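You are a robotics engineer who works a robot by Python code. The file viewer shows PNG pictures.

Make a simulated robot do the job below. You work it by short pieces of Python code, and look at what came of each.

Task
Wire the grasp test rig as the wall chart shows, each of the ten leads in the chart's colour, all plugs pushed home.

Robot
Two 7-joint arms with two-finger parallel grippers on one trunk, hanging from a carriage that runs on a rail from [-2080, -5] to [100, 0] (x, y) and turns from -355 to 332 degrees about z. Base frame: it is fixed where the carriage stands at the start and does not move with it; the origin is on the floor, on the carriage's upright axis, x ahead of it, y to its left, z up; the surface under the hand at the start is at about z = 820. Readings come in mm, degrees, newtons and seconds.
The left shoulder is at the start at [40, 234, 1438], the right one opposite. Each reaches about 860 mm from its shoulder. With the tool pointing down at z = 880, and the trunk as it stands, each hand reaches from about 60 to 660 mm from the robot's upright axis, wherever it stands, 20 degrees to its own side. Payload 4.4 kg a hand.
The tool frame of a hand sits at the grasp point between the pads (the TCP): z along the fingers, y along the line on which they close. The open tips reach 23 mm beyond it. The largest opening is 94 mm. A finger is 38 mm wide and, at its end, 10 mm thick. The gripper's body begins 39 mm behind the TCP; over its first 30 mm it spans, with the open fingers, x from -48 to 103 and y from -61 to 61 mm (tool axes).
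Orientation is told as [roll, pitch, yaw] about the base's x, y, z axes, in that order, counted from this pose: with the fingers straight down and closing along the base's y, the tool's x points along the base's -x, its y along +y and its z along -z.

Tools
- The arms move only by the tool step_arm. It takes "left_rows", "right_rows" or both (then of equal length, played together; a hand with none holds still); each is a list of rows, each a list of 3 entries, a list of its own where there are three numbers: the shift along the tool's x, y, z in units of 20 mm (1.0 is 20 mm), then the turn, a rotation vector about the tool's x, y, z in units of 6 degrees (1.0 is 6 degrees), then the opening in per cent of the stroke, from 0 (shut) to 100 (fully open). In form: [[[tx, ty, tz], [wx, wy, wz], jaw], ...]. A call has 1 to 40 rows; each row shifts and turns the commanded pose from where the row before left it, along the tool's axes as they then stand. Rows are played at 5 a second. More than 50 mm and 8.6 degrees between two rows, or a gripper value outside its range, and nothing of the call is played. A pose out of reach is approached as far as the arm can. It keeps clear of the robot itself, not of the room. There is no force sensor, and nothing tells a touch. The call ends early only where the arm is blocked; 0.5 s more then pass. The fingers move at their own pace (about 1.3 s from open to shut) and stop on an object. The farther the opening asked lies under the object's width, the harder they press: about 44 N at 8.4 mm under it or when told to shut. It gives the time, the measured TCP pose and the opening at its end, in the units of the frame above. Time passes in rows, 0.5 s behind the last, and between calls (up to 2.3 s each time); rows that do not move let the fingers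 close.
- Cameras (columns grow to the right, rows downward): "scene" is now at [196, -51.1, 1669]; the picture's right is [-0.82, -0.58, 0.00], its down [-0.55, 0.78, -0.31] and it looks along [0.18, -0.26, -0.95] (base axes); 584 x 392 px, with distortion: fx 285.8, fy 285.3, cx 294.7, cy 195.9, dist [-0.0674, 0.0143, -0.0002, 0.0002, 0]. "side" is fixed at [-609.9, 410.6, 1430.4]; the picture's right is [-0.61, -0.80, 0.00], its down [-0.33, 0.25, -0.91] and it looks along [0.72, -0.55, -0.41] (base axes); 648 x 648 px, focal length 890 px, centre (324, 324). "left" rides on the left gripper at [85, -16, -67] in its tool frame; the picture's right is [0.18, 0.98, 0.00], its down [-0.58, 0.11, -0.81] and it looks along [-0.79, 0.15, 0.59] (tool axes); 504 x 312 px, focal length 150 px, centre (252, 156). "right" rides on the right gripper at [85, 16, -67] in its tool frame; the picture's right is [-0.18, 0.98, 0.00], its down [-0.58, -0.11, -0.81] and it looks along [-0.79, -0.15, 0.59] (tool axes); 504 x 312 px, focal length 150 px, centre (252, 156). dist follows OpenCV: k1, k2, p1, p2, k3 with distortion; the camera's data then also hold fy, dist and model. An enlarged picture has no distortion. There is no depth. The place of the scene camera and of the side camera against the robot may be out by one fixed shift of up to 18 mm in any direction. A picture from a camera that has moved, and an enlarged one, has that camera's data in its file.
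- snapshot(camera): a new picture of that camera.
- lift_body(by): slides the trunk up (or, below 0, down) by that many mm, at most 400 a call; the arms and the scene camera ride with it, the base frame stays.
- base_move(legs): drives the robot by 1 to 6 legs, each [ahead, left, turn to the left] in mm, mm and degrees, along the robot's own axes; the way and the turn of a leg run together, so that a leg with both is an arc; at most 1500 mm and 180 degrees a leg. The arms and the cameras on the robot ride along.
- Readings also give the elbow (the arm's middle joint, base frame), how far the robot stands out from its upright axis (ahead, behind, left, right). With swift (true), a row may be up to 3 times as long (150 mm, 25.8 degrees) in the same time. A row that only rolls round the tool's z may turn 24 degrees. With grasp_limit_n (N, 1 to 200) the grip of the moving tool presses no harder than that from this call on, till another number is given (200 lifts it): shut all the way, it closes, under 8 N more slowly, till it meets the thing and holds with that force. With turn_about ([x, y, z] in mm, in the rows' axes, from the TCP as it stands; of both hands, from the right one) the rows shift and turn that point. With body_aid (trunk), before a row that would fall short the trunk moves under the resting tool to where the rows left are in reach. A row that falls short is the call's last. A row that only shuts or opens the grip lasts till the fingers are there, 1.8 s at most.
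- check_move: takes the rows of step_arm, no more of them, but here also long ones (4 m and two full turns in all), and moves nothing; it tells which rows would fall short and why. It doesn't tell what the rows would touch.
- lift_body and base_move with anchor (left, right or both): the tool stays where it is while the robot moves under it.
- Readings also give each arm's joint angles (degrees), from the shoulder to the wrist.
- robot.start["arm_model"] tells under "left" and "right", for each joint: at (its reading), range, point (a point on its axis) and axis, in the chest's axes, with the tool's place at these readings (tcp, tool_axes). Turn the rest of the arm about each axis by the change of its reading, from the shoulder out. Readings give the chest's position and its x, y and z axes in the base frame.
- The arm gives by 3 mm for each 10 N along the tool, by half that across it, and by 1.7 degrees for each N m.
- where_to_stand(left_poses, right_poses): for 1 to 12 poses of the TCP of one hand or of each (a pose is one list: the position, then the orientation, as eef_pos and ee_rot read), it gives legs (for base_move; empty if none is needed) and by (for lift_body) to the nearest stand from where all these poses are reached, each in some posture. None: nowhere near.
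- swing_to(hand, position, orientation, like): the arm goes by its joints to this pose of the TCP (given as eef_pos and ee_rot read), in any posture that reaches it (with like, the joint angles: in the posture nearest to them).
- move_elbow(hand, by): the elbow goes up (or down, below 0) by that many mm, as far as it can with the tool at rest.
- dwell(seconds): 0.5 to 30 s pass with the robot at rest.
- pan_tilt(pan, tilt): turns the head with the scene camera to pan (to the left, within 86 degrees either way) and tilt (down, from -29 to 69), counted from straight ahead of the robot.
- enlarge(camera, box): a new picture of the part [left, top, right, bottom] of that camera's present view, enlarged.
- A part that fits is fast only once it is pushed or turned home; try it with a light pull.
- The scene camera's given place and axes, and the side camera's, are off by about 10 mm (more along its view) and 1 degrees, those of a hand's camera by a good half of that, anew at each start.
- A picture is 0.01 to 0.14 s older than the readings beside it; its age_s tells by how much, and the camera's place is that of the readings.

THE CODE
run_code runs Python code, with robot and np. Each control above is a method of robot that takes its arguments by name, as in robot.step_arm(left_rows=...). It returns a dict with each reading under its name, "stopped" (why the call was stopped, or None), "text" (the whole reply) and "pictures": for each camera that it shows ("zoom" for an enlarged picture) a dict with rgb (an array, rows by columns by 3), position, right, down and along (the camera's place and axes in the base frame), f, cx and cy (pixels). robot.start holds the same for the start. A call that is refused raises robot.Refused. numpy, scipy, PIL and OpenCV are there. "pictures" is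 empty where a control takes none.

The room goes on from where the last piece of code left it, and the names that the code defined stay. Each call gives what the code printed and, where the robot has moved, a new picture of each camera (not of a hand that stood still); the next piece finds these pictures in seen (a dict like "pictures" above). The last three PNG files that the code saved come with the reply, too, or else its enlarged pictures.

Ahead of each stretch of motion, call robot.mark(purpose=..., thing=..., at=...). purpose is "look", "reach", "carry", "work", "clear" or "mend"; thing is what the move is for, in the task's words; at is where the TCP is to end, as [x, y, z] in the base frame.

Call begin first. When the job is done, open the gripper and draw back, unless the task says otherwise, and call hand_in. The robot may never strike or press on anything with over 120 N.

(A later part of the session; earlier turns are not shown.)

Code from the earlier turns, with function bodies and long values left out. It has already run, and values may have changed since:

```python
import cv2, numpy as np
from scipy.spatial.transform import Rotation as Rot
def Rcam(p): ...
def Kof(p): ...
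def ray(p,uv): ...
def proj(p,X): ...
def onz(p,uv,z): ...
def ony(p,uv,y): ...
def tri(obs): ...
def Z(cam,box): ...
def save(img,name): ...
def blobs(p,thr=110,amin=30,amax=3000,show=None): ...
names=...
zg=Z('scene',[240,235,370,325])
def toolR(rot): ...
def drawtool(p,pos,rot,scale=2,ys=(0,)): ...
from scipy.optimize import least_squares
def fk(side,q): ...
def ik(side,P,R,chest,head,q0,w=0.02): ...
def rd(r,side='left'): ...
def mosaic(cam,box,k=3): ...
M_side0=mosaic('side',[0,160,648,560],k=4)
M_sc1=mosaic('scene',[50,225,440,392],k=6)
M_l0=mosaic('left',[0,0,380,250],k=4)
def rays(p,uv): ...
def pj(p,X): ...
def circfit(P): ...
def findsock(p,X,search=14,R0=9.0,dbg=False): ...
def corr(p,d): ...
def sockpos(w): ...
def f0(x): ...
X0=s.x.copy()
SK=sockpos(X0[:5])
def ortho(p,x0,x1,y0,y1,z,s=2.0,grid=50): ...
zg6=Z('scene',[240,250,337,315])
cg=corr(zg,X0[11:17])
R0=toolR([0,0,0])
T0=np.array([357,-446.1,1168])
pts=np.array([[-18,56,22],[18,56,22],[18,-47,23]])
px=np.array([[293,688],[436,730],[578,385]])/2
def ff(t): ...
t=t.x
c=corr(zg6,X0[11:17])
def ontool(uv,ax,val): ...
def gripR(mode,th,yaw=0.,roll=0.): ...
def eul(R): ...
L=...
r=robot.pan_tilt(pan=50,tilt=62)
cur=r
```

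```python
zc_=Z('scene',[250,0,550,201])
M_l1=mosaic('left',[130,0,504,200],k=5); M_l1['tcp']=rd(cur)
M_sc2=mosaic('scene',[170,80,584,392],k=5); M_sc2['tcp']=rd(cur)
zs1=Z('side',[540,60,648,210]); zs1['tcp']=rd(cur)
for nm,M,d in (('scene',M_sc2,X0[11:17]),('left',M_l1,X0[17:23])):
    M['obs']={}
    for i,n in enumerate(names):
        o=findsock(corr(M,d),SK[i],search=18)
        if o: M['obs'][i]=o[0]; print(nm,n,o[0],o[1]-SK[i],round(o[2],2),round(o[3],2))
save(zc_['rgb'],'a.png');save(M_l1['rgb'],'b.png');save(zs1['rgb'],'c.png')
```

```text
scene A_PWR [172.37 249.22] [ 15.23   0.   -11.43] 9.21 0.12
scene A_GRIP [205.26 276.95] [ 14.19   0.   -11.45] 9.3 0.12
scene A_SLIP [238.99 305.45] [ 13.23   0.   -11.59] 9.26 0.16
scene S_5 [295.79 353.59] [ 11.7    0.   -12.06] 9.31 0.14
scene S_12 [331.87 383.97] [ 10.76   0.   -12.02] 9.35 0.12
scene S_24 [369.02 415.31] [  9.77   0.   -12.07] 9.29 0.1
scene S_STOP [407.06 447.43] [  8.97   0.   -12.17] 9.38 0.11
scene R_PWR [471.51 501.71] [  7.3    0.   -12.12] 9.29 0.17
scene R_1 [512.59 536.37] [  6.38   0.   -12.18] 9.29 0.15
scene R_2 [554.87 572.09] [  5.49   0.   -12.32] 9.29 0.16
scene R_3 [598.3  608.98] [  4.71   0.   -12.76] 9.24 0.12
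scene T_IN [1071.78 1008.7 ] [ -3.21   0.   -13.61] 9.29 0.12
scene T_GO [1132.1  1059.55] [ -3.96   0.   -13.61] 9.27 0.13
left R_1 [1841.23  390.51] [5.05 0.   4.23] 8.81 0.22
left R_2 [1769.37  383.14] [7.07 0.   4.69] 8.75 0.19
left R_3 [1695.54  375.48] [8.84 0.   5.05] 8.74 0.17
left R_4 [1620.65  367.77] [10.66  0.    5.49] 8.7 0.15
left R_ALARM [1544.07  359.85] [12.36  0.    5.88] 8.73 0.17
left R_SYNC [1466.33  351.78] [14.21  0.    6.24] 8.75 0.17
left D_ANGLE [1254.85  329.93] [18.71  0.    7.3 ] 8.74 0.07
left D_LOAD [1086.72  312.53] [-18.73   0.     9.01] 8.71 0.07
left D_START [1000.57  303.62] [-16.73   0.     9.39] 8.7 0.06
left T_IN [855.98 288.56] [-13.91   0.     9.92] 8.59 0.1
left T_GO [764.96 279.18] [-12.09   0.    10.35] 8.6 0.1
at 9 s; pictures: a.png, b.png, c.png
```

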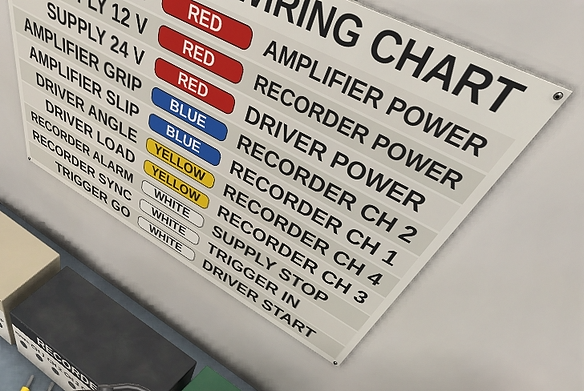

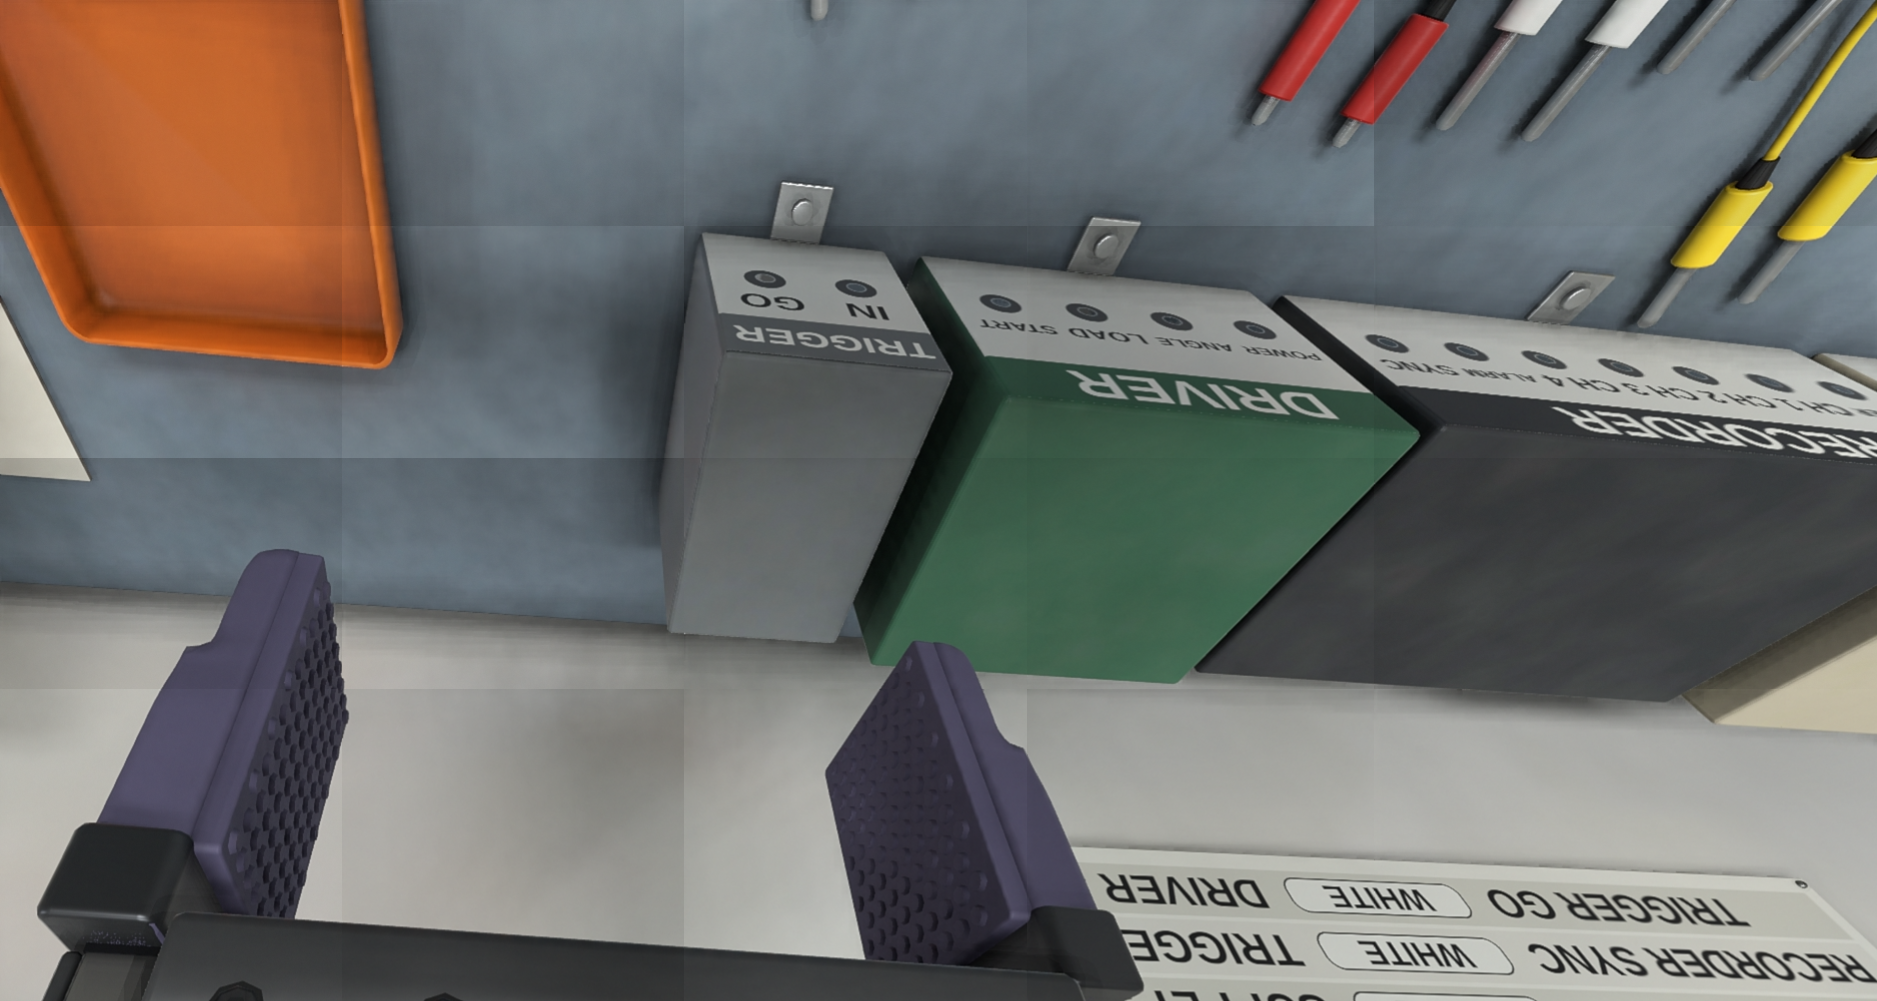

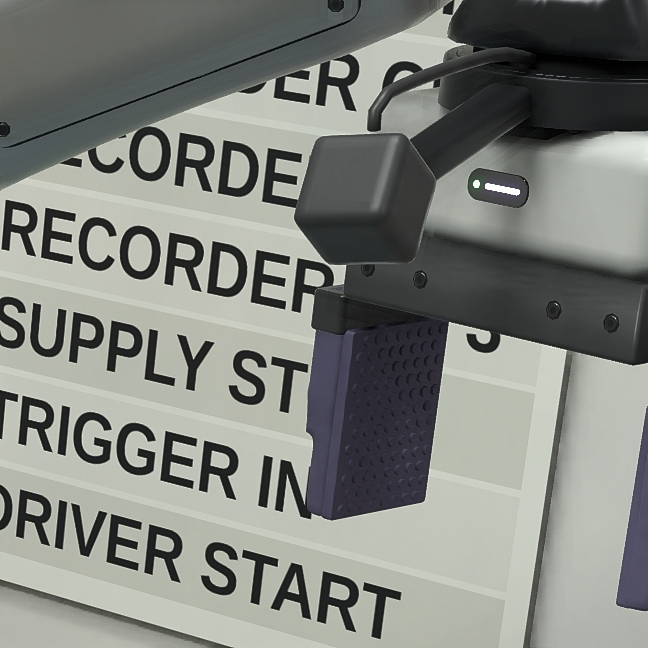

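```python
o=M_l1['obs']; idx={n:i for i,n in enumerate(names)}
M_l1['obs']={idx[a]:o[idx[b]] for a,b in [('T_GO','T_GO'),('T_IN','T_IN'),('D_START','D_START'),('D_LOAD','D_LOAD'),('D_PWR','D_ANGLE'),('R_ALARM','R_SYNC'),('R_4','R_ALARM'),('R_3','R_4'),('R_2','R_3'),('R_1','R_2'),('R_PWR','R_1')]}
VIEWS=[M_side0,M_sc1,M_l0,M_l1,M_sc2]
CO={'side':slice(5,11),'scene':slice(11,17),'left':slice(17,23)}
def vcam(x,k):
    M=VIEWS[k]; return corr(M,x[CO[M['cam']]]+x[23+6*k:29+6*k])
def f1(x):
    S=sockpos(x[:5]);res=[]
    for k,M in enumerate(VIEWS):
        ii=list(M['obs']);res+=list(((pj(vcam(x,k),S[ii])-np.array([M['obs'][i] for i in ii]))/0.4).ravel())
        d=x[23+6*k:29+6*k];sg={'side':(.01,.001),'scene':(1.,.15),'left':(.8,.12)}[M['cam']];res+=list(d[:3]/sg[0])+list(d[3:]/sg[1])
    res+=list(x[5:8]/13)+list(x[8:11]/.8)+list(x[11:14]/13)+list(x[14:17]/.8)+list(x[17:20]/4)+list(x[20:23]/.5)+[(x[4]-1)/0.01]
    return np.array(res)
def bundle(f=None):
    global X0,SK
    x=np.r_[X0,np.zeros(23+6*len(VIEWS)-len(X0))]
    s=least_squares(f or f1,x,loss='soft_l1',f_scale=2);X0=s.x;SK=sockpos(X0[:5])
    sd_=np.sqrt(np.diag(np.linalg.inv(s.jac.T@s.jac)))
    print('row',X0[:4],round(X0[4],4),'+-',sd_[:5]);
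    for c in CO: print(c,X0[CO[c]],'+-',sd_[CO[c]])
    for k,M in enumerate(VIEWS):
        ii=list(M['obs']);e=pj(vcam(X0,k),SK[ii])-np.array([M['obs'][i] for i in ii]);print(k,M['cam'],len(ii),'rms',round(float(np.sqrt((e**2).mean())),2),X0[23+6*k:29+6*k])
bundle()
for M in (M_l0,M_l1):
    R=toolR(M['tcp']['rot']);print(R.T@(M['position']-M['tcp']['pos']),(R.T@Rcam(M)).T.round(4).tolist())
```

```text
row [ 914.73 -499.1   866.41    0.44] 1.0123 +- [6.69 5.78 5.7  0.3  0.01]
side [ 5.1   4.21 -0.89 -0.1   0.36  0.24] +- [5.84 9.45 5.97 0.34 0.31 0.42]
scene [-0.21 -5.76 23.39 -0.33 -0.12  1.17] +- [2.25 3.08 3.92 0.24 0.27 0.23]
left [-0.39 -0.36 -7.99 -0.01  0.55  0.28] +- [2.03 3.28 3.82 0.15 0.26 0.2 ]
0 side 20 rms 0.09 [ 0.  0. -0. -0.  0.  0.]
1 scene 20 rms 0.13 [-0.18 -0.07 -0.46 -0.06  0.    0.06]
2 left 9 rms 0.08 [-0.09 -0.08 -0.09 -0.   -0.02 -0.  ]
3 left 11 rms 0.12 [ 0.07  0.06 -0.13  0.    0.05  0.02]
4 scene 13 rms 0.07 [ 0.18  0.04  0.57  0.04 -0.01 -0.03]
[ 85.22 -16.18 -68.88] [[0.1848, 0.9828, 0.003], [-0.5809, 0.1117, -0.8063], [-0.7927, 0.1473, 0.5915]]
[ 85.84 -15.79 -67.2 ] [[0.1832, 0.983, 0.0009], [-0.5817, 0.1091, -0.8061], [-0.7925, 0.1471, 0.5918]]
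at 9 s; pictures: none, as the robot has not moved
```

```python
from scipy.spatial.transform import Slerp
from scipy.ndimage import gaussian_filter1d
CMD={}
def sync(r):
    t=rd(r);CMD.update(p=t['pos'].copy(),R=toolR(t['rot']))
sync(cur);CMD['jaw']=100.
def J(mm): return float(np.clip(mm/94.1*100,0,100))
def plan(wps,vmax=36.,acc=12.,fil=25.,vend=4.):
    """wps: (pos,R,jaw%[,speed mm/row on the way to it]); corners rounded; gives poses, one a row"""
    P=[CMD['p']]+[np.array(w[0],float) for w in wps];Rs=[CMD['R']]+[w[1] for w in wps];Js=[CMD['jaw']]+[w[2] for w in wps];V=[w[3] if len(w)>3 else vmax for w in wps]
    Ls=[max(np.linalg.norm(P[i+1]-P[i]),np.degrees(Rot.from_matrix(Rs[i].T@Rs[i+1]).magnitude())*5.0,1e-3) for i in range(len(wps))]
    S=np.r_[0,np.cumsum(Ls)];n=max(int(S[-1]*2),20);s=np.linspace(0,S[-1],n);ds=s[1]
    pp=np.stack([np.interp(s,S,np.array(P)[:,k]) for k in range(3)],1)
    for i in range(1,len(P)-1):
        f=min(fil,Ls[i-1]*.5,Ls[i]*.5);a=P[i]+(P[i-1]-P[i])*f/Ls[i-1];b=P[i]+(P[i+1]-P[i])*f/Ls[i];m=(s>S[i]-f)&(s<S[i]+f);t=((s[m]-S[i]+f)/(2*f))[:,None]
        pp[m]=(1-t)**2*a+2*t*(1-t)*P[i]+t*t*b
    v=np.array(V,float)[np.clip(np.searchsorted(S,s,side='right')-1,0,len(V)-1)];v[0]=min(v[0],vend);v[-1]=min(v[-1],vend)
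    for i in range(1,n): v[i]=min(v[i],np.sqrt(v[i-1]**2+2*acc*ds))
    for i in range(n-2,-1,-1): v[i]=min(v[i],np.sqrt(v[i+1]**2+2*acc*ds))
    T=np.r_[0,np.cumsum(ds/(0.5*(v[1:]+v[:-1])))];N=max(1,int(np.ceil(T[-1])));sk=np.interp(np.linspace(0,T[-1],N+1)[1:],T,s);sk[-1]=S[-1]
    sl=Slerp(S,Rot.from_matrix(np.array(Rs)))
    return [(np.array([np.interp(u,s,pp[:,k]) for k in range(3)]),sl(min(u,S[-1])).as_matrix(),float(np.interp(u,S,Js))) for u in sk]
def torows(poses):
    p,R=CMD['p'],CMD['R'];rows=[]
    for p2,R2,j in poses:
        rows.append([[round(float(a),5) for a in R.T@(p2-p)/20],[round(float(a),5) for a in np.degrees(Rot.from_matrix(R.T@R2).as_rotvec())/6],round(j,2)]);p,R=p2,R2
    return rows
LOG=[]
def report(r):
    t=rd(r);dR=np.degrees(Rot.from_matrix(toolR(t['rot'])@CMD['R'].T).as_rotvec())
    Rc=np.array(r['chest axes']).T;pf=Rc@fk('left',t['q'])[0]+np.array(r['chest position'])
    LOG.append((CMD['p'].copy(),CMD['R'].copy(),t,pf))
    print('t',r['time_s'],'stop',r['stopped'],'cmd',CMD['p'],'meas-cmd',t['pos']-CMD['p'],'fk-cmd',pf-CMD['p'],'dR',dR,'gap',t['gap'],'\n   q',t['q'],'elbow',t['elbow'],'chest z',r['chest position'][2])
def play(poses,**kw):
    global cur
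    assert len(poses)<=40,len(poses)
    r=robot.step_arm(left_rows=torows(poses),**kw);cur=r
    CMD.update(p=poses[-1][0].copy(),R=poses[-1][1].copy(),jaw=poses[-1][2]);report(r)
    extra=[l for l in r['text'].split('\n') if not any(l.startswith(k) for k in ('time_s','left_','right_','trunk travel','robot x','stands out','chest ','head pan'))]
    if extra: print(extra)
    return r
def chk(poses): 
    t=robot.check_move(left_rows=torows(poses))['text'];print(len(poses),'rows:',t);return t
RA=gripR('A',10,22)
ps=plan([((120,-420,1160),gripR('A',4,0),70),((470,-395,1140),RA,J(26))],fil=80)
chk(ps)
```

```text
17 rows: every row is in reach
at 9 s; pictures: scene, side
```

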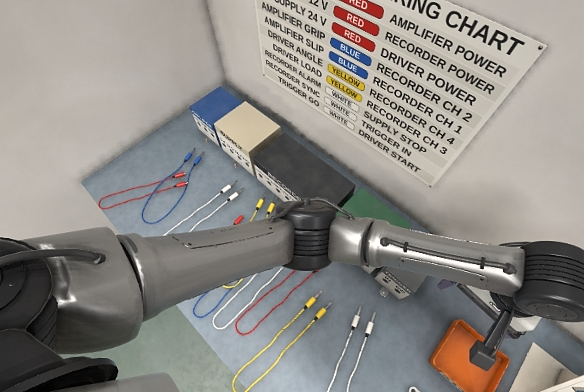

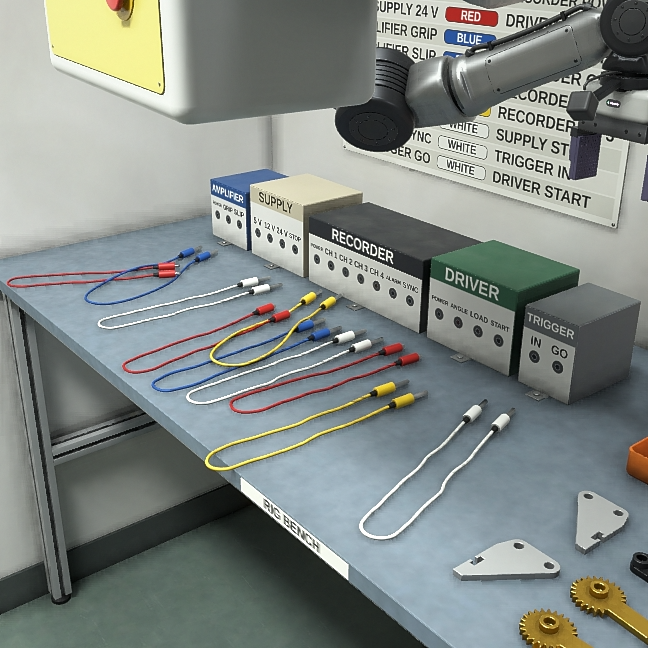

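```python
robot.mark(purpose='reach',thing='yellow lead, first plug',at=[470,-395,940])
play(ps)
def addview(cam,box,k,search=8,verbose=False):
    M=mosaic(cam,box,k);M['tcp']=rd(cur);M['cmd']=(CMD['p'].copy(),CMD['R'].copy());M['obs']={};c=corr(M,X0[CO[cam]]);E=[]
    for i,n in enumerate(names):
        u=pj(c,SK[i])[0]
        if not(0<u[0]<M['rgb'].shape[1] and 0<u[1]<M['rgb'].shape[0]): continue
        o=findsock(c,SK[i],search=search)
        if o: M['obs'][i]=o[0];E.append(np.r_[(o[1]-SK[i])[[0,2]],o[2]])
    print(cam,[names[i] for i in M['obs']],np.array(E).round(1).tolist() if verbose else (np.mean(E,0) if E else ''))
    if len(M['obs'])>=3: VIEWS.append(M)
    return M
M_l2=addview('left',[0,0,504,200],4,search=14,verbose=True)
r=robot.lift_body(by=-200);cur=r;CMD['p']=CMD['p']+[0,0,-200];report(r);print(r['text'])
M_l3=addview('left',[0,0,504,200],4,search=14,verbose=True)
save(M_l3['rgb'],'a.png')
```

```text
t 13.1 stop None cmd [ 470. -395. 1140.] meas-cmd [-2.   0.8  0.5] fk-cmd [-1.71  0.76  0.11] dR [-0.13  0.05 -0.02] gap 26.1 
   q [ 44.8  82.9 -68.4 128.9  60.8 -72.9  77.3] elbow [ 687.8 -154.7 1391.3] chest z 1437.0
["left joints allow a turn about the tool's z of: [250.0, -90.0]"]
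left ['A_PWR', 'A_GRIP', 'A_SLIP', 'S_5', 'S_12', 'S_24', 'S_STOP', 'R_PWR', 'R_1', 'R_2', 'R_3', 'R_4', 'R_ALARM', 'R_SYNC'] [[-8.2, 5.2, 8.9], [-7.5, 5.2, 8.9], [-7.1, 5.2, 8.9], [-6.2, 5.2, 8.9], [-5.7, 5.2, 8.9], [-5.2, 5.2, 8.9], [-4.5, 5.2, 8.9], [-3.8, 5.1, 8.8], [-3.2, 5.1, 8.8], [-2.7, 5.1, 8.8], [-2.0, 5.1, 8.8], [-1.5, 5.1, 8.9], [-0.8, 5.1, 8.9], [-0.2, 5.1, 8.8]]
t 16.4 stop None cmd [ 470. -395.  940.] meas-cmd [-0.5  0.3 -0.1] fk-cmd [-1.45 -0.61 -0.08] dR [-0.13  0.05 -0.02] gap 26.1 
   q [ 46.2  82.9 -70.  128.7  60.8 -72.6  77.4] elbow [ 691.7 -152.7 1194.2] chest z 1237.6
time_s: 16.4
left_eef_pos: [469.5, -394.7, 939.9]
left_ee_rot: [-0.1, -10.1, -68.0]
left_finger_gap: 26.1
left_joint angles: [46.2, 82.9, -70.0, 128.7, 60.8, -72.6, 77.4]
left_elbow: [691.7, -152.7, 1194.2]
right_eef_pos: [-380.1, -313.0, 968.4]
right_ee_rot: [0.0, 0.0, -95.1]
right_finger_gap: 94.1
right_joint angles: [8.2, 83.6, -23.1, 122.3, 76.6, -81.1, 35.1]
right_elbow: [-511.3, -20.2, 1189.7]
trunk travel left (down, up): [-375.0, 395.0]
robot x, y, heading: [93.6, 0.9, -95.3]
stands out: [410.0, 94.0, 675.0, 679.0]
chest position: [96.8, -0.7, 1237.6]
chest axes: [[-0.0897, -0.996, 0.0002], [0.996, -0.0897, 0.0], [0.0, 0.0002, 1.0]]
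head pan, tilt: [49.9, 61.9]
left ['A_PWR', 'A_GRIP', 'A_SLIP', 'S_5', 'S_12', 'S_24', 'R_1', 'R_3', 'R_4', 'R_ALARM', 'R_SYNC'] [[-8.4, 4.4, 8.9], [-7.8, 4.3, 8.9], [-7.4, 4.3, 8.9], [-6.7, 4.4, 9.0], [-6.3, 4.3, 9.0], [-5.9, 4.3, 9.0], [-4.4, 4.2, 9.0], [-3.5, 4.2, 8.9], [-3.2, 4.2, 9.0], [-2.7, 4.2, 9.0], [-2.4, 4.1, 8.9]]
at 16 s; pictures: scene, right, left, side
```

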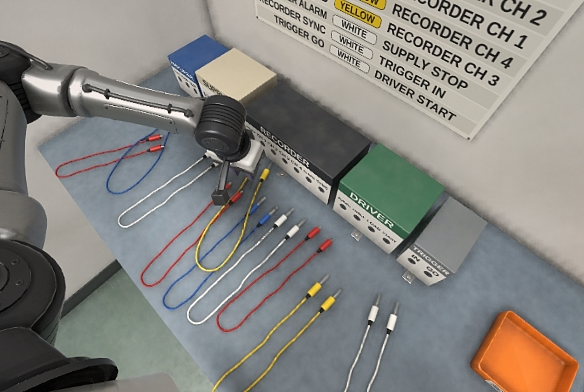

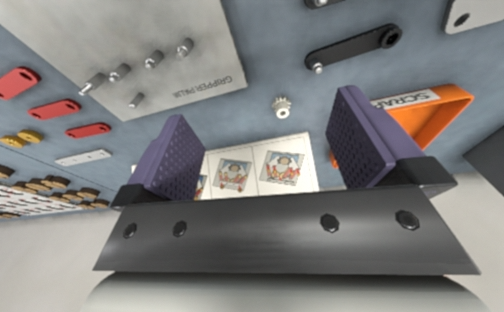

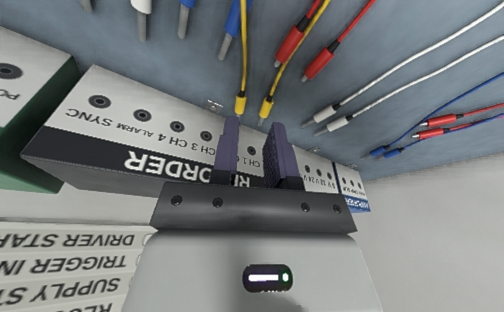

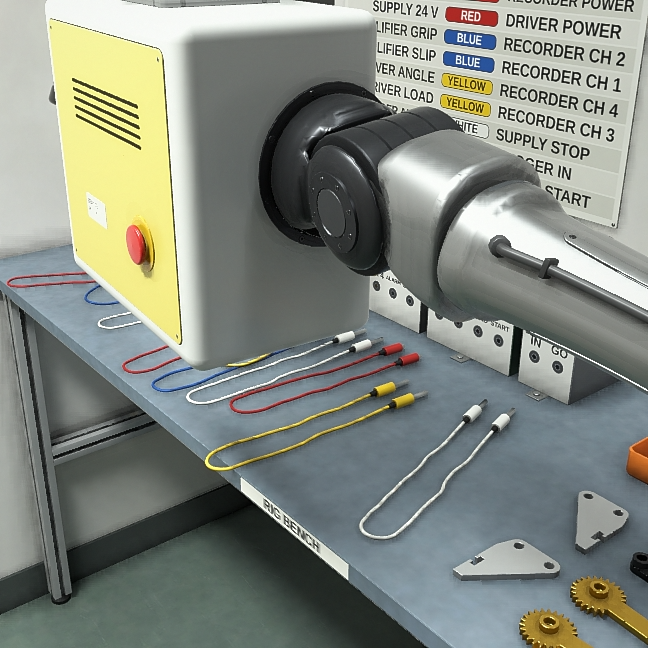

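```python
def show(img,name='a.png',W=1600):
    if img.shape[1]>W: img=cv2.resize(img,(W,int(img.shape[0]*W/img.shape[1])),interpolation=cv2.INTER_AREA)
    save(img,name)
M_sc3=addview('scene',[40,30,460,392],5,search=14)
bundle()
Zl=mosaic('left',[180,60,330,200],6);Zl['tcp']=rd(cur)
show(Zl['rgb'],'a.png');print(Zl['rgb'].shape)
show(ortho(vcam(X0,len(VIEWS)-1),-50,1050,-540,-20,826,1.5),'b.png',1700)
```

```text
scene ['A_PWR', 'A_GRIP', 'A_SLIP', 'R_1', 'R_2', 'R_3', 'R_4', 'R_ALARM', 'R_SYNC', 'D_PWR', 'D_ANGLE', 'D_LOAD', 'D_START', 'T_IN', 'T_GO'] [-1.27  4.43  9.25]
row [ 906.09 -497.58  872.27    0.31] 1.0032 +- [2.33 3.18 4.07 0.19 0.  ]
side [ 2.72  1.56  5.79 -0.06  0.5   0.24] +- [5.03 9.16 2.76 0.34 0.23 0.41]
scene [ 0.84 -3.95 24.24 -0.34 -0.1   1.28] +- [1.75 2.38 3.43 0.17 0.17 0.18]
left [  0.01   0.34 -11.76   0.04   0.43   0.35] +- [1.22 3.19 2.7  0.12 0.18 0.13]
0 side 20 rms 0.09 [ 0.  0.  0. -0.  0.  0.]
1 scene 20 rms 0.13 [ 0.13 -0.16 -0.56 -0.03  0.09  0.02]
2 left 9 rms 0.1 [-0.23 -0.15 -0.06 -0.01 -0.06  0.01]
3 left 11 rms 0.12 [ 0.11  0.13  0.07 -0.03  0.07  0.02]
4 scene 13 rms 0.07 [-0.02 -0.13  0.31  0.04 -0.01 -0.01]
5 left 14 rms 0.06 [-0.29  0.09 -0.94  0.04 -0.02 -0.01]
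6 left 11 rms 0.06 [ 0.41 -0.06  0.57  0.01  0.04  0.  ]
7 scene 15 rms 0.11 [-0.1   0.27  0.34 -0.03 -0.08  0.02]
(840, 900, 3)
at 16 s; pictures: a.png, b.png
```

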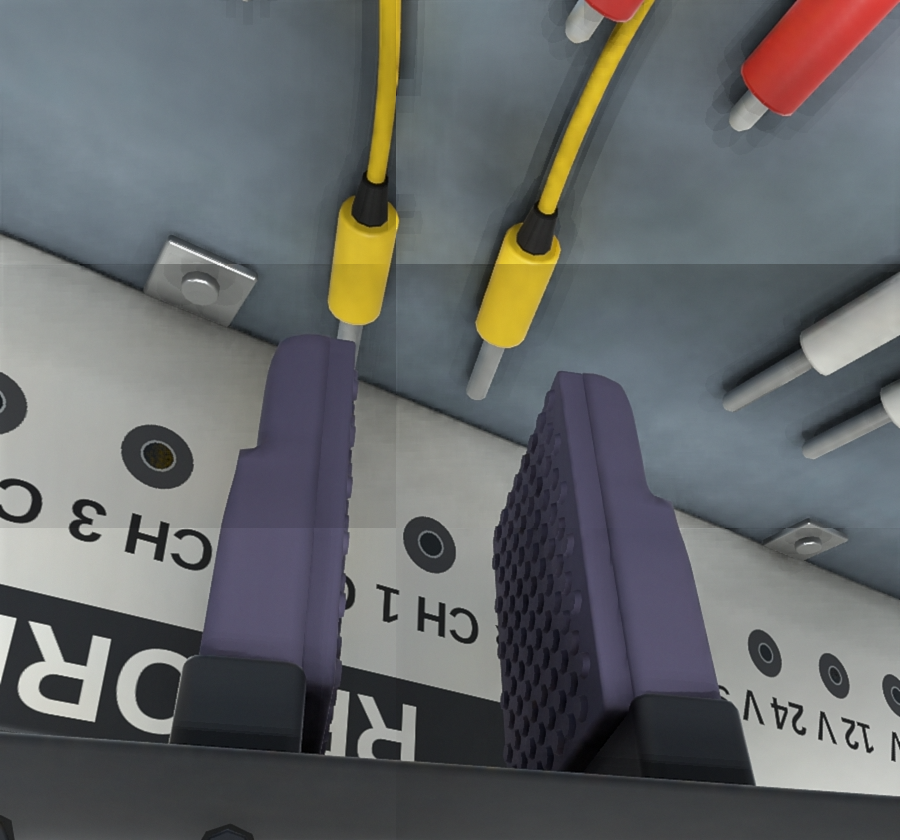

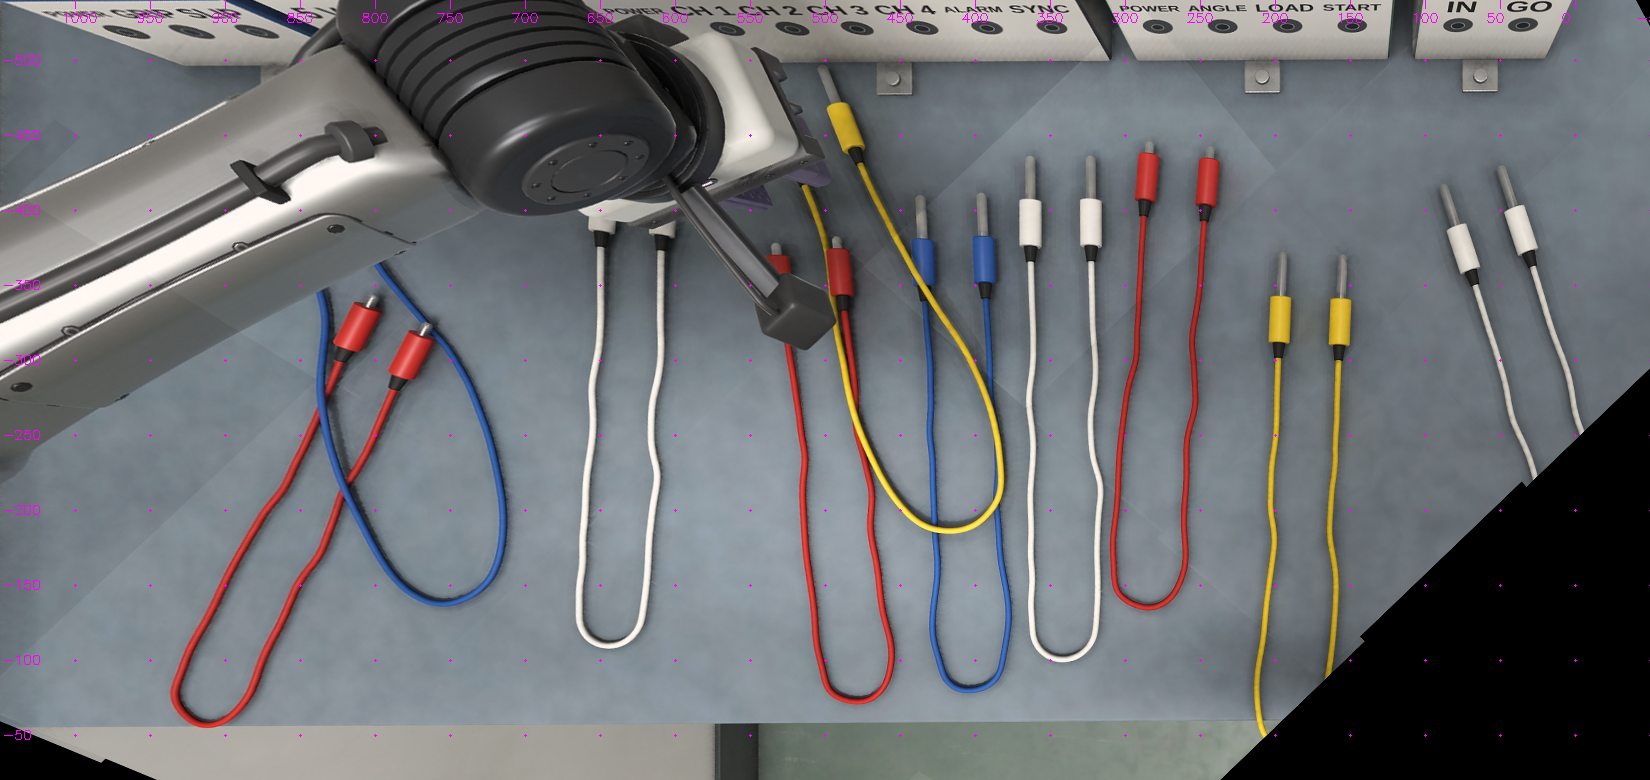

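```python
def crops(items,half=40,k=5,name='a.png',ncol=4):
    T=[]
    for img,(u,v) in items:
        u,v=int(u),int(v);P=np.pad(img,((half,half),(half,half),(0,0)));c=P[v:v+2*half,u:u+2*half].astype(float);c=(255*(c/255)**0.6).astype(np.uint8)
        c=cv2.resize(c,None,fx=k,fy=k,interpolation=cv2.INTER_CUBIC)
        for a in range(0,2*half,10):
            cv2.line(c,(a*k,0),(a*k,6),(255,0,0),1);cv2.line(c,(0,a*k),(6,a*k),(255,0,0),1)
            if a%20==0 and a: cv2.putText(c,str(u-half+a),(a*k-14,20),0,0.42,(255,0,0),1);cv2.putText(c,str(v-half+a),(8,a*k+4),0,0.42,(255,0,0),1)
        T.append(c)
    while len(T)%ncol: T.append(T[0]*0)
    save(np.vstack([np.hstack(T[i:i+ncol]) for i in range(0,len(T),ncol)]),name)
crops([(Zl['rgb'],(330,350)),(Zl['rgb'],(580,390)),(Zl['rgb'],(250,450)),(Zl['rgb'],(660,500)),(M_l1['rgb'],(300,560)),(M_l1['rgb'],(930,650)),(M_l1['rgb'],(200,650)),(M_l1['rgb'],(1010,750)),(Zl['rgb'],(500,540)),(M_l1['rgb'],(830,770)),(M_l1['rgb'],(340,710))])
```

```text
at 16 s; pictures: a.png
```

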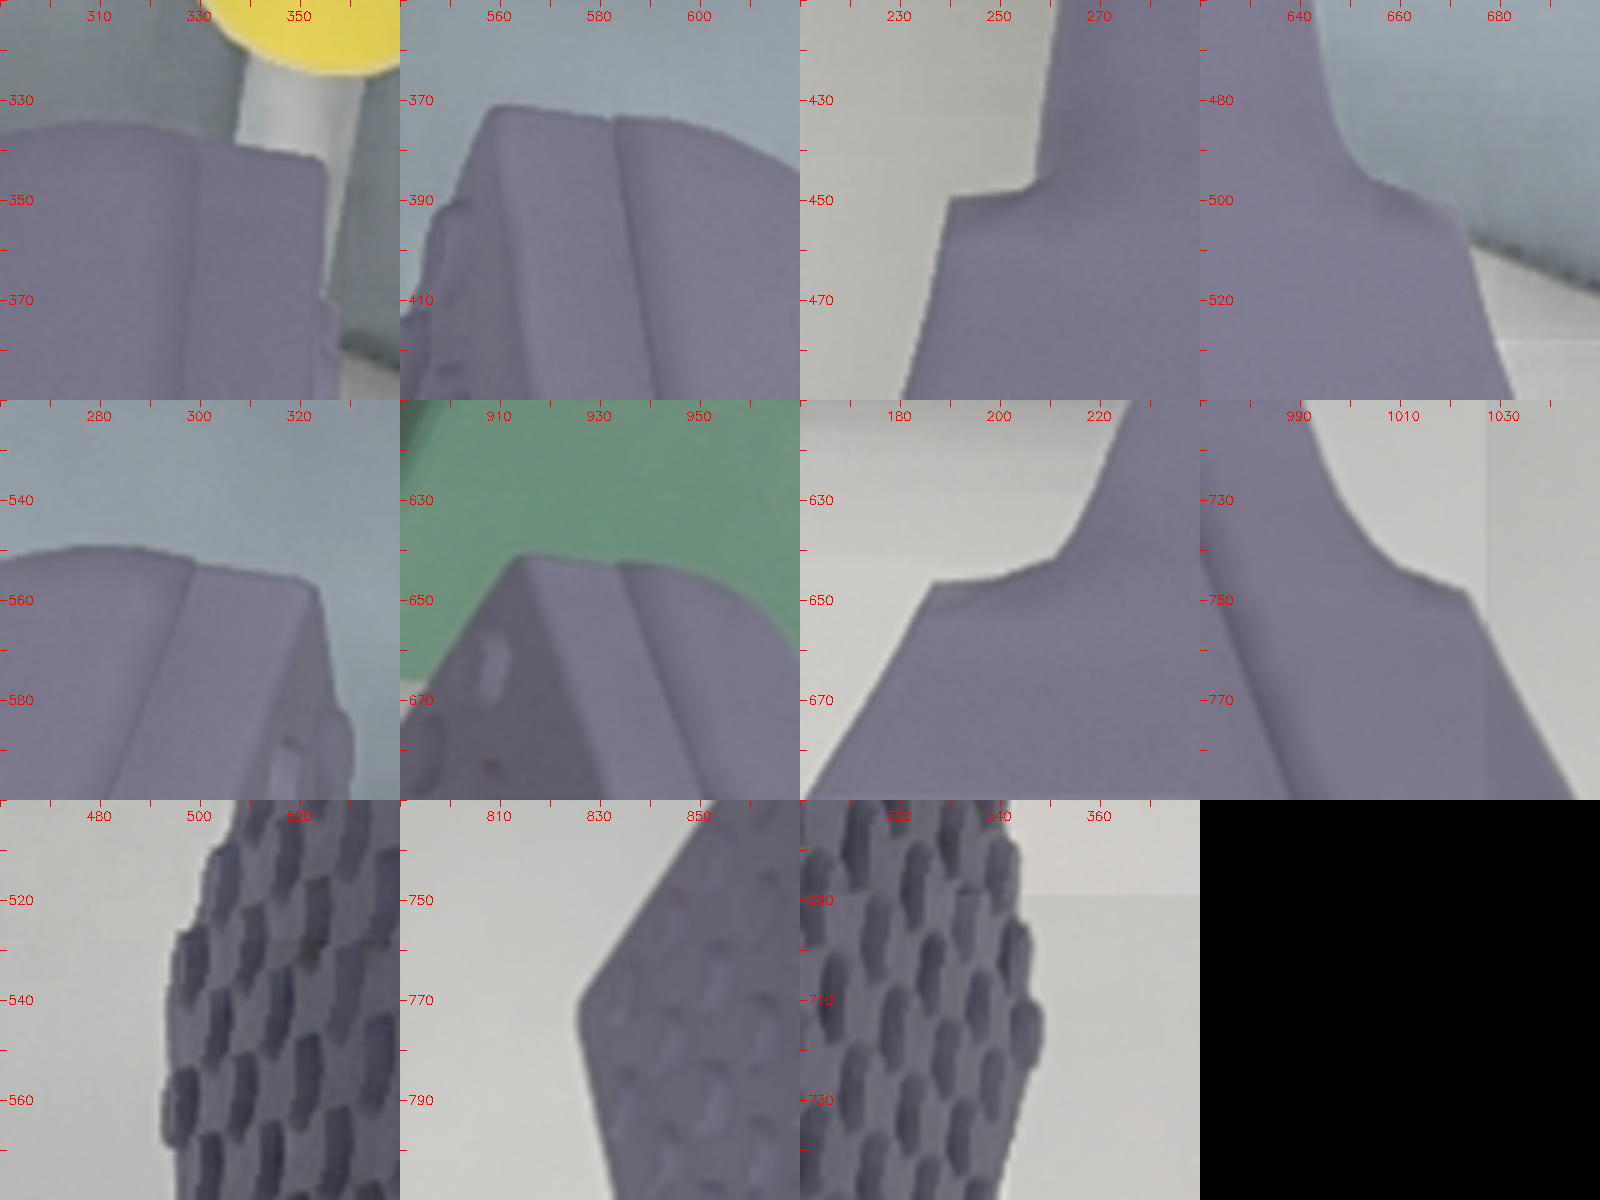

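```python
for M in VIEWS:
    if M['cam']=='left':
        R=toolR(M['tcp']['rot']);print(R.T@(M['position']-M['tcp']['pos']),np.degrees(Rot.from_matrix(R.T@Rcam(M)).as_rotvec()))
RN=Rot.from_matrix([toolR(M['tcp']['rot']).T@Rcam(M) for M in VIEWS if M['cam']=='left']).mean().as_matrix();PN=np.array([85.2,-15.8,-67.2])
def intool(M):
    q=dict(M);q.update(position=PN,right=RN[:,0],down=RN[:,1],along=RN[:,2]);return q
FO=[(Zl,26.1,-1,0,(355.5,341.5)),(Zl,26.1,-1,1,(330,338)),(Zl,26.1,1,0,(558.5,370.5)),(Zl,26.1,1,1,(583,374)),(Zl,26.1,-1,2,(240,449.5)),(Zl,26.1,1,2,(671,501.5)),
(M_l1,94.1,-1,0,(323,556)),(M_l1,94.1,-1,1,(299,552.5)),(M_l1,94.1,1,0,(913,640.5)),(M_l1,94.1,1,1,(933.5,643)),(M_l1,94.1,-1,2,(186.5,646.5)),(M_l1,94.1,1,2,(1023,748)),(M_l1,94.1,1,3,(824.5,771))]
def fing(he,F):
    F=F.reshape(4,3);res=[]
    for M,g,sg,k,uv in FO:
        X=F[k]*[1,sg,1]+[0,sg*g/2,0];res+=list((pj(corr(intool(M),he),X)[0]-uv)/1.2)
    res+=[(F[0,0]+F[3,0])/.4,(F[0,0]-18.3)/1.,(F[0,2]-22.3)/.8,(F[3,2]-F[0,2])/.4,(F[3,1]-F[0,1])/.3,(F[0,1]-.4)/.6]
    return res
F0=np.array([19,0,23,19,3,23,19,12,3,-19,0,23.])
s=least_squares(lambda x:np.r_[fing(x[:6],x[6:]),x[:3]/8,(x[3:6]-X0[20:23])/.2],np.r_[np.zeros(6),F0])
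print(s.x[:6],s.x[6:].reshape(4,3),s.fun,np.sqrt(np.diag(np.linalg.inv(s.jac.T@s.jac)))[:6])
```

```text
[ 85.22 -16.18 -68.88] [-44.51 -37.15  72.99]
[ 85.84 -15.79 -67.2 ] [-44.55 -37.08  73.13]
[ 84.1  -14.7  -66.35] [-44.6  -36.9   73.13]
[ 84.8  -16.76 -68.4 ] [-44.52 -36.89  73.19]
[ -1.35  -2.19 -11.8    0.03   0.41   0.44] [[ 18.44   0.77  22.35]
 [ 18.83   4.1   21.89]
 [ 18.62  13.14   0.5 ]
 [-18.46   0.73  22.37]] [-0.07  0.08  0.05 -0.08 -0.38  0.03 -0.17  0.01  0.15 -0.13  0.25  0.28  0.2   0.01 -0.22 -0.04  0.37 -0.16 -0.04  0.09 -0.   -0.19 -0.23  0.08  0.11  0.01 -0.06  0.14  0.07
  0.05 -0.13  0.61 -0.17 -0.27 -1.48 -0.05 -0.11  0.49] [0.37 0.8  0.73 0.19 0.15 0.08]
at 16 s; pictures: none, as the robot has not moved
```

```python
def tcp_est(M):
    t=M['tcp'];R1=toolR(t['rot']);u,_,vt=np.linalg.svd(Rcam(M));R2=(u@vt)@RN.T
    R=Rot.from_matrix([R1,R2]).mean().as_matrix();p=0.5*(t['pos']+np.array(M['position'])-R@PN)
    return p,R
def lcam(M,he,p,R):
    c=corr(intool(M),he);Rc=R@Rcam(c);c.update(position=p+R@c['position'],right=Rc[:,0],down=Rc[:,1],along=Rc[:,2]);return c
def dpose(p,R,d): return p+d[:3],Rot.from_rotvec(np.radians(d[3:6])).as_matrix()@R
def vcam(x,k):
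    M=VIEWS[k];d=x[35+6*k:41+6*k]
    if M['cam']=='left':
        if 'est' not in M: M['est']=tcp_est(M)
        return lcam(M,x[17:23],*dpose(*M['est'],d))
    return corr(M,x[CO[M['cam']]]+d)
def f1(x):
    S=sockpos(x[:5]);res=[]
    for k,M in enumerate(VIEWS):
        ii=list(M['obs']);res+=list(((pj(vcam(x,k),S[ii])-np.array([M['obs'][i] for i in ii]))/0.25).ravel())
        d=x[35+6*k:41+6*k];sg={'side':(.01,.001),'scene':(1.,.1),'left':(.6,.07)}[M['cam']];res+=list(d[:3]/sg[0])+list(d[3:]/sg[1])
    res+=list(x[5:8]/13)+list(x[8:11]/.8)+list(x[11:14]/[13,13,20])+list(x[14:17]/.8)+list(x[17:20]/[4,4,8])+list(x[20:23]/.5)+[(x[4]-1)/0.003]+fing(x[17:23],x[23:35])
    return np.array(res)
def bundle():
    global X0,SK,HE
    x=np.r_[X0,np.zeros(35+6*len(VIEWS)-len(X0))]
    s=least_squares(f1,x,loss='soft_l1',f_scale=2,x_scale='jac');X0=s.x;SK=sockpos(X0[:5]);HE=X0[17:23]
    sd_=np.sqrt(np.diag(np.linalg.inv(s.jac.T@s.jac)))
    print('row',X0[:4],round(X0[4],4),'+-',sd_[:5]);
    for c in CO: print(c,X0[CO[c]],'+-',sd_[CO[c]])
    for k,M in enumerate(VIEWS):
        ii=list(M['obs']);e=pj(vcam(X0,k),SK[ii])-np.array([M['obs'][i] for i in ii]);print(k,M['cam'],len(ii),'rms',round(float(np.sqrt((e**2).mean())),2),X0[35+6*k:41+6*k])
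X0=np.r_[X0[:23],s.x[6:],X0[23:]];bundle()
def cmask(img,col):
    h,s_,v=[a.astype(int) for a in cv2.split(cv2.cvtColor(cv2.GaussianBlur(img,(3,3),0),cv2.COLOR_RGB2HSV))]
    if col=='yellow': return (h>15)&(h<38)&(s_>95)&(v>70)
    if col=='red': return ((h<9)|(h>168))&(s_>95)&(v>55)
    if col=='blue': return (h>100)&(h<120)&(s_>125)&(v>55)
    if col=='white': return (s_<32)&(v>150)
PR,PL=7.0,30.0
AN=np.linspace(0,2*np.pi,48,endpoint=False);DIRS=np.c_[np.cos(AN),np.sin(AN)]
def axis(yaw,pitch=0.):
    a,b=np.radians(yaw),np.radians(pitch);return np.array([np.sin(a)*np.cos(b),-np.cos(a)*np.cos(b),np.sin(b)])
def cylpts(c,ax,r,L,ch=0.6):
    u=np.cross(ax,[0,0,1.]);u/=np.linalg.norm(u);w=np.cross(u,ax);ring=DIRS[:,:1]*u+DIRS[:,1:]*w
    return np.vstack([c+ax*s_*a+ring*b for s_ in (-1,1) for a,b in ((L/2-ch,r),(L/2,r-ch))])
def blob(cam,col,c,ax,grow=5.,mask=None):
    uv=pj(cam,cylpts(np.array(c,float),ax,PR+grow,PL+2*grow));H,W=cam['rgb'].shape[:2]
    roi=np.zeros((H,W),np.uint8);cv2.fillConvexPoly(roi,cv2.convexHull(uv.astype(np.float32)).astype(np.int32),1)
    m=((cmask(cam['rgb'],col) if mask is None else mask)&(roi>0)).astype(np.uint8)
    px=cam['f']/((np.array(c)-cam['position'])@cam['along']);k=max(3,int(px*1.2)|1)
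    m=cv2.morphologyEx(m,cv2.MORPH_OPEN,cv2.getStructuringElement(cv2.MORPH_ELLIPSE,(k,k)))
    n,lab,st,ce=cv2.connectedComponentsWithStats(m)
    if n<2: return None
    i=1+np.argmax(st[1:,4]);cs,_=cv2.findContours((lab==i).astype(np.uint8),cv2.RETR_EXTERNAL,cv2.CHAIN_APPROX_NONE);P=cs[0][:,0]+0.5
    return dict(cam=cam,h=(P@DIRS.T).max(0)+0.5,px=px,P=P)
def silres(b,c,ax,r,L): return ((pj(b['cam'],cylpts(c,ax,r,L))@DIRS.T).max(0)-b['h'])/b['px']
cl3=vcam(X0,6);cZ=dict(Zl);cZ.update({k:cl3[k] for k in ('position','right','down','along')})
cams=[cZ,vcam(X0,5),vcam(X0,7),vcam(X0,1),vcam(X0,0)]
for col,c,yw in [('yellow',(487,-455,827),22),('yellow',(524,-441,827),22),('red',(531,-354,827),5),('blue',(395,-367,827),2)]:
    B=[b for b in (blob(cm,col,c,axis(yw)) for cm in cams) if b]
    s=least_squares(lambda x:np.concatenate([silres(b,x[:3],axis(x[3],x[6]),x[4],x[5]) for b in B]),np.r_[c,yw,7,30,0],loss='cauchy',f_scale=.2)
    print(col,s.x,[round(float(np.median(np.abs(silres(b,s.x[:3],axis(s.x[3],s.x[6]),s.x[4],s.x[5])))),2) for b in B])
```

```text
row [ 903.07 -498.35  870.7     0.17] 1.0017 +- [0.96 0.88 1.01 0.06 0.  ]
side [ 1.37  2.24  6.86 -0.11  0.6   0.36] +- [4.38 9.05 1.78 0.33 0.19 0.39]
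scene [ 1.33 -1.36 25.78 -0.33 -0.01  1.39] +- [1.39 1.79 1.18 0.13 0.11 0.09]
left [ -1.1   -2.17 -12.08  -0.03   0.31   0.4 ] +- [0.16 0.67 0.67 0.07 0.07 0.05]
0 side 20 rms 0.09 [ 0.  0.  0. -0.  0.  0.]
1 scene 20 rms 0.13 [ 0.49 -0.13 -0.94 -0.04  0.11 -0.  ]
2 left 9 rms 0.08 [-0.23  0.    0.36 -0.04 -0.04  0.  ]
3 left 11 rms 0.12 [ 0.17  0.01 -0.14  0.   -0.06 -0.  ]
4 scene 13 rms 0.07 [-0.11 -0.21  0.56  0.04 -0.02 -0.  ]
5 left 14 rms 0.06 [-0.04  0.32 -0.2   0.02  0.03 -0.  ]
6 left 11 rms 0.06 [ 0.13 -0.53  0.08 -0.01  0.01  0.01]
7 scene 15 rms 0.11 [-0.37  0.33  0.37 -0.01 -0.08  0.02]
yellow [ 481.97 -453.45  828.14   21.57    7.17   30.79   -1.5 ] [0.15, 0.14, 0.19, 0.18, 0.18]
yellow [ 518.56 -439.    828.18   22.04    7.12   30.88   -1.35] [0.15, 0.15, 0.12, 0.14]
red [ 525.27 -353.22  829.2     5.95    6.86   30.52   -0.98] [0.68, 0.91, 0.4, 0.15, 0.1]
blue [ 390.37 -365.5   829.      2.13    6.77   29.97   -0.79] [0.09, 0.14, 0.09]
at 16 s; pictures: none, as the robot has not moved
```

```python
ZB=821.3
def truepose(k): return dpose(*VIEWS[k]['est'],X0[35+6*k:41+6*k])
for k in (5,6):
    p,R=truepose(k);print(p-VIEWS[k]['cmd'][0],np.degrees(Rot.from_matrix(R@VIEWS[k]['cmd'][1].T).as_rotvec()))
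# re-anchor my record of the commanded pose on the camera's finding
CMD['p'],CMD['R']=truepose(6)
def grasp_pose(c,yaw,mode,th,D,clear=1.0):
    t=np.radians(th);p=np.array(c,float)-axis(yaw)*(D-15);p[2]=ZB+clear+23*np.cos(t)+19*np.sin(t)
    return p,gripR(mode,th,yaw)
plug=np.array([481.97,-453.45,828.3]);pyaw=21.6
g,Rg=grasp_pose(plug,pyaw,'A',5,30)
ps=plan([(g+[0,0,35],Rg,J(26),20),(g,Rg,J(26),10)],vend=3);print(g,len(ps))
robot.mark(purpose='reach',thing='yellow lead, first plug',at=g.round().tolist())
play(ps)
M=addview('left',[0,30,504,200],4,verbose=True)
Zl2=mosaic('left',[190,60,320,200],6);show(Zl2['rgb'])
```

```text
[-1.27  0.78 -0.03] [-0.07  0.06  0.  ]
[-0.78 -0.47  0.57] [-0.08  0.05 -0.01]
[ 476.45 -439.5   846.87] 9
t 18.5 stop None cmd [ 476.45 -439.5   846.87] meas-cmd [-0.25  0.5  -0.97] fk-cmd [ 0.4   0.65 -0.85] dR [ 0.09  0.04 -0.1 ] gap 26.1 
   q [ 41.9  72.1 -72.1 109.9  61.4 -66.9  68.5] elbow [ 662.9 -198.2 1140. ] chest z 1237.6
["left joints allow a turn about the tool's z of: [240.0, -100.0]"]
left ['R_ALARM'] [[-0.6, -0.2, 9.1]]
at 18 s; pictures: scene, left, side, a.png
```

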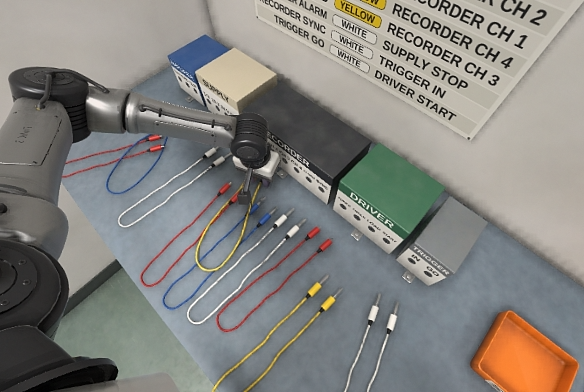

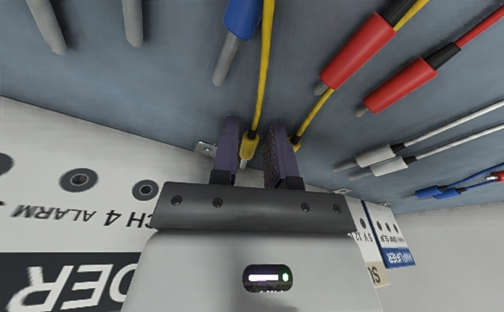

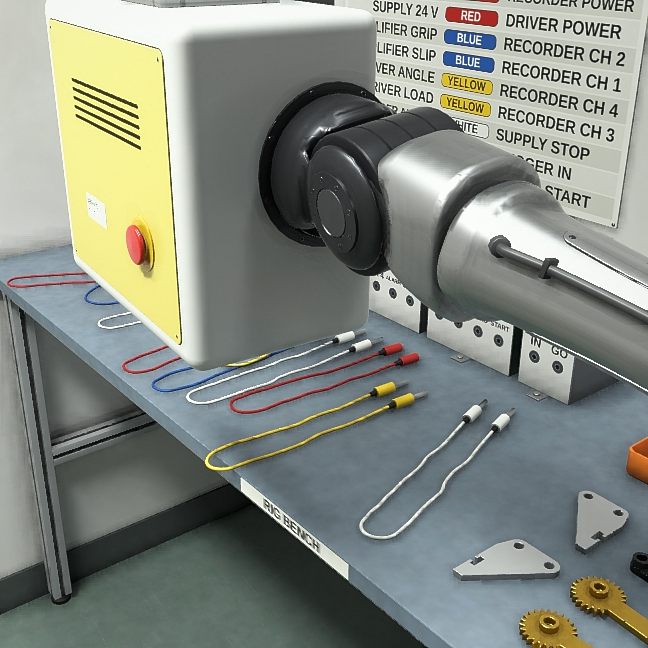

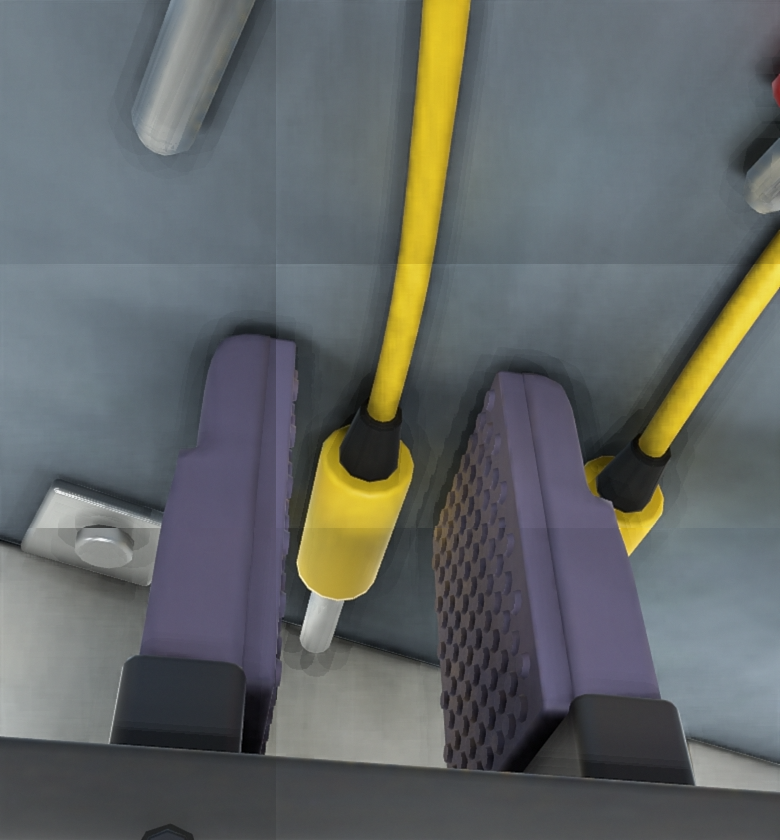

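```python
def nowcam(M,p=None,R=None): return lcam(M,HE,CMD['p'] if p is None else p,CMD['R'] if R is None else R)
def fitplug(cams,col,c,yaw,free='xyzap',grow=5.,r=7.05,L=30.4,pitch=0.):
    x=np.r_[c,yaw,pitch].astype(float);ix=['xyzap'.index(a) for a in free]
    for it in range(2):
        B=[b for b in (blob(cm,col,x[:3],axis(x[3],x[4]),grow) for cm in cams) if b]
        if not B: return None,None
        def f(v):
            y=x.copy();y[ix]=v;return np.concatenate([silres(b,y[:3],axis(y[3],y[4]),r,L) for b in B])
        s=least_squares(f,x[ix],loss='soft_l1',f_scale=.3);s=least_squares(f,s.x,loss='cauchy',f_scale=.2);x[ix]=s.x;grow=min(grow,3.)
    return x,[round(float(np.percentile(np.abs(silres(b,x[:3],axis(x[3],x[4]),r,L)),75)),2) for b in B]
def overlay(cam,x,pin=30.,name=None,col=(255,0,255),img=None):
    im=cam['rgb'].copy() if img is None else img;ax=axis(x[3],x[4])
    for c,r,L,ch in ((x[:3],7.05,30.4,.6),(x[:3]+ax*(15+pin/2),3.2 if pin>20 else 2.75,pin,1.5)):
        h=cv2.convexHull((pj(cam,cylpts(c,ax,r,L,ch))-.5).astype(np.float32));cv2.polylines(im,[np.round(h*8).astype(np.int32)],True,col,1,cv2.LINE_AA,3)
    if name: show(im,name)
    return im
c1=nowcam(Zl2);print(fitplug([c1],'yellow',plug,pyaw),fitplug([c1],'yellow',plug,pyaw,'xya'))
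robot.mark(purpose='reach',thing='yellow lead, first plug',at=g.round().tolist())
play([(CMD['p'],CMD['R'],0.)])
Zl3=mosaic('left',[210,110,294,200],6);c2=nowcam(Zl3)
x,e=fitplug([c2],'yellow',plug,pyaw);print(x,e);overlay(c2,x,name='a.png')
```

```text
(array([ 480.47, -452.9 ,  828.58,   21.8 ,   -2.03]), [0.13]) (array([ 480.71, -453.18,  828.3 ,   21.8 ,    0.  ]), [0.3])
t 19.2 stop None cmd [ 476.45 -439.5   846.87] meas-cmd [-0.25  0.5  -0.97] fk-cmd [ 0.4   0.65 -0.85] dR [ 0.09  0.04 -0.1 ] gap 12.5 
   q [ 41.9  72.1 -72.1 109.9  61.4 -66.9  68.5] elbow [ 662.9 -198.2 1140. ] chest z 1237.6
["left joints allow a turn about the tool's z of: [240.0, -100.0]"]
[ 502.73 -483.54  803.27   16.33   19.48] [1.85]
at 19 s; pictures: scene, left, side, a.png
```

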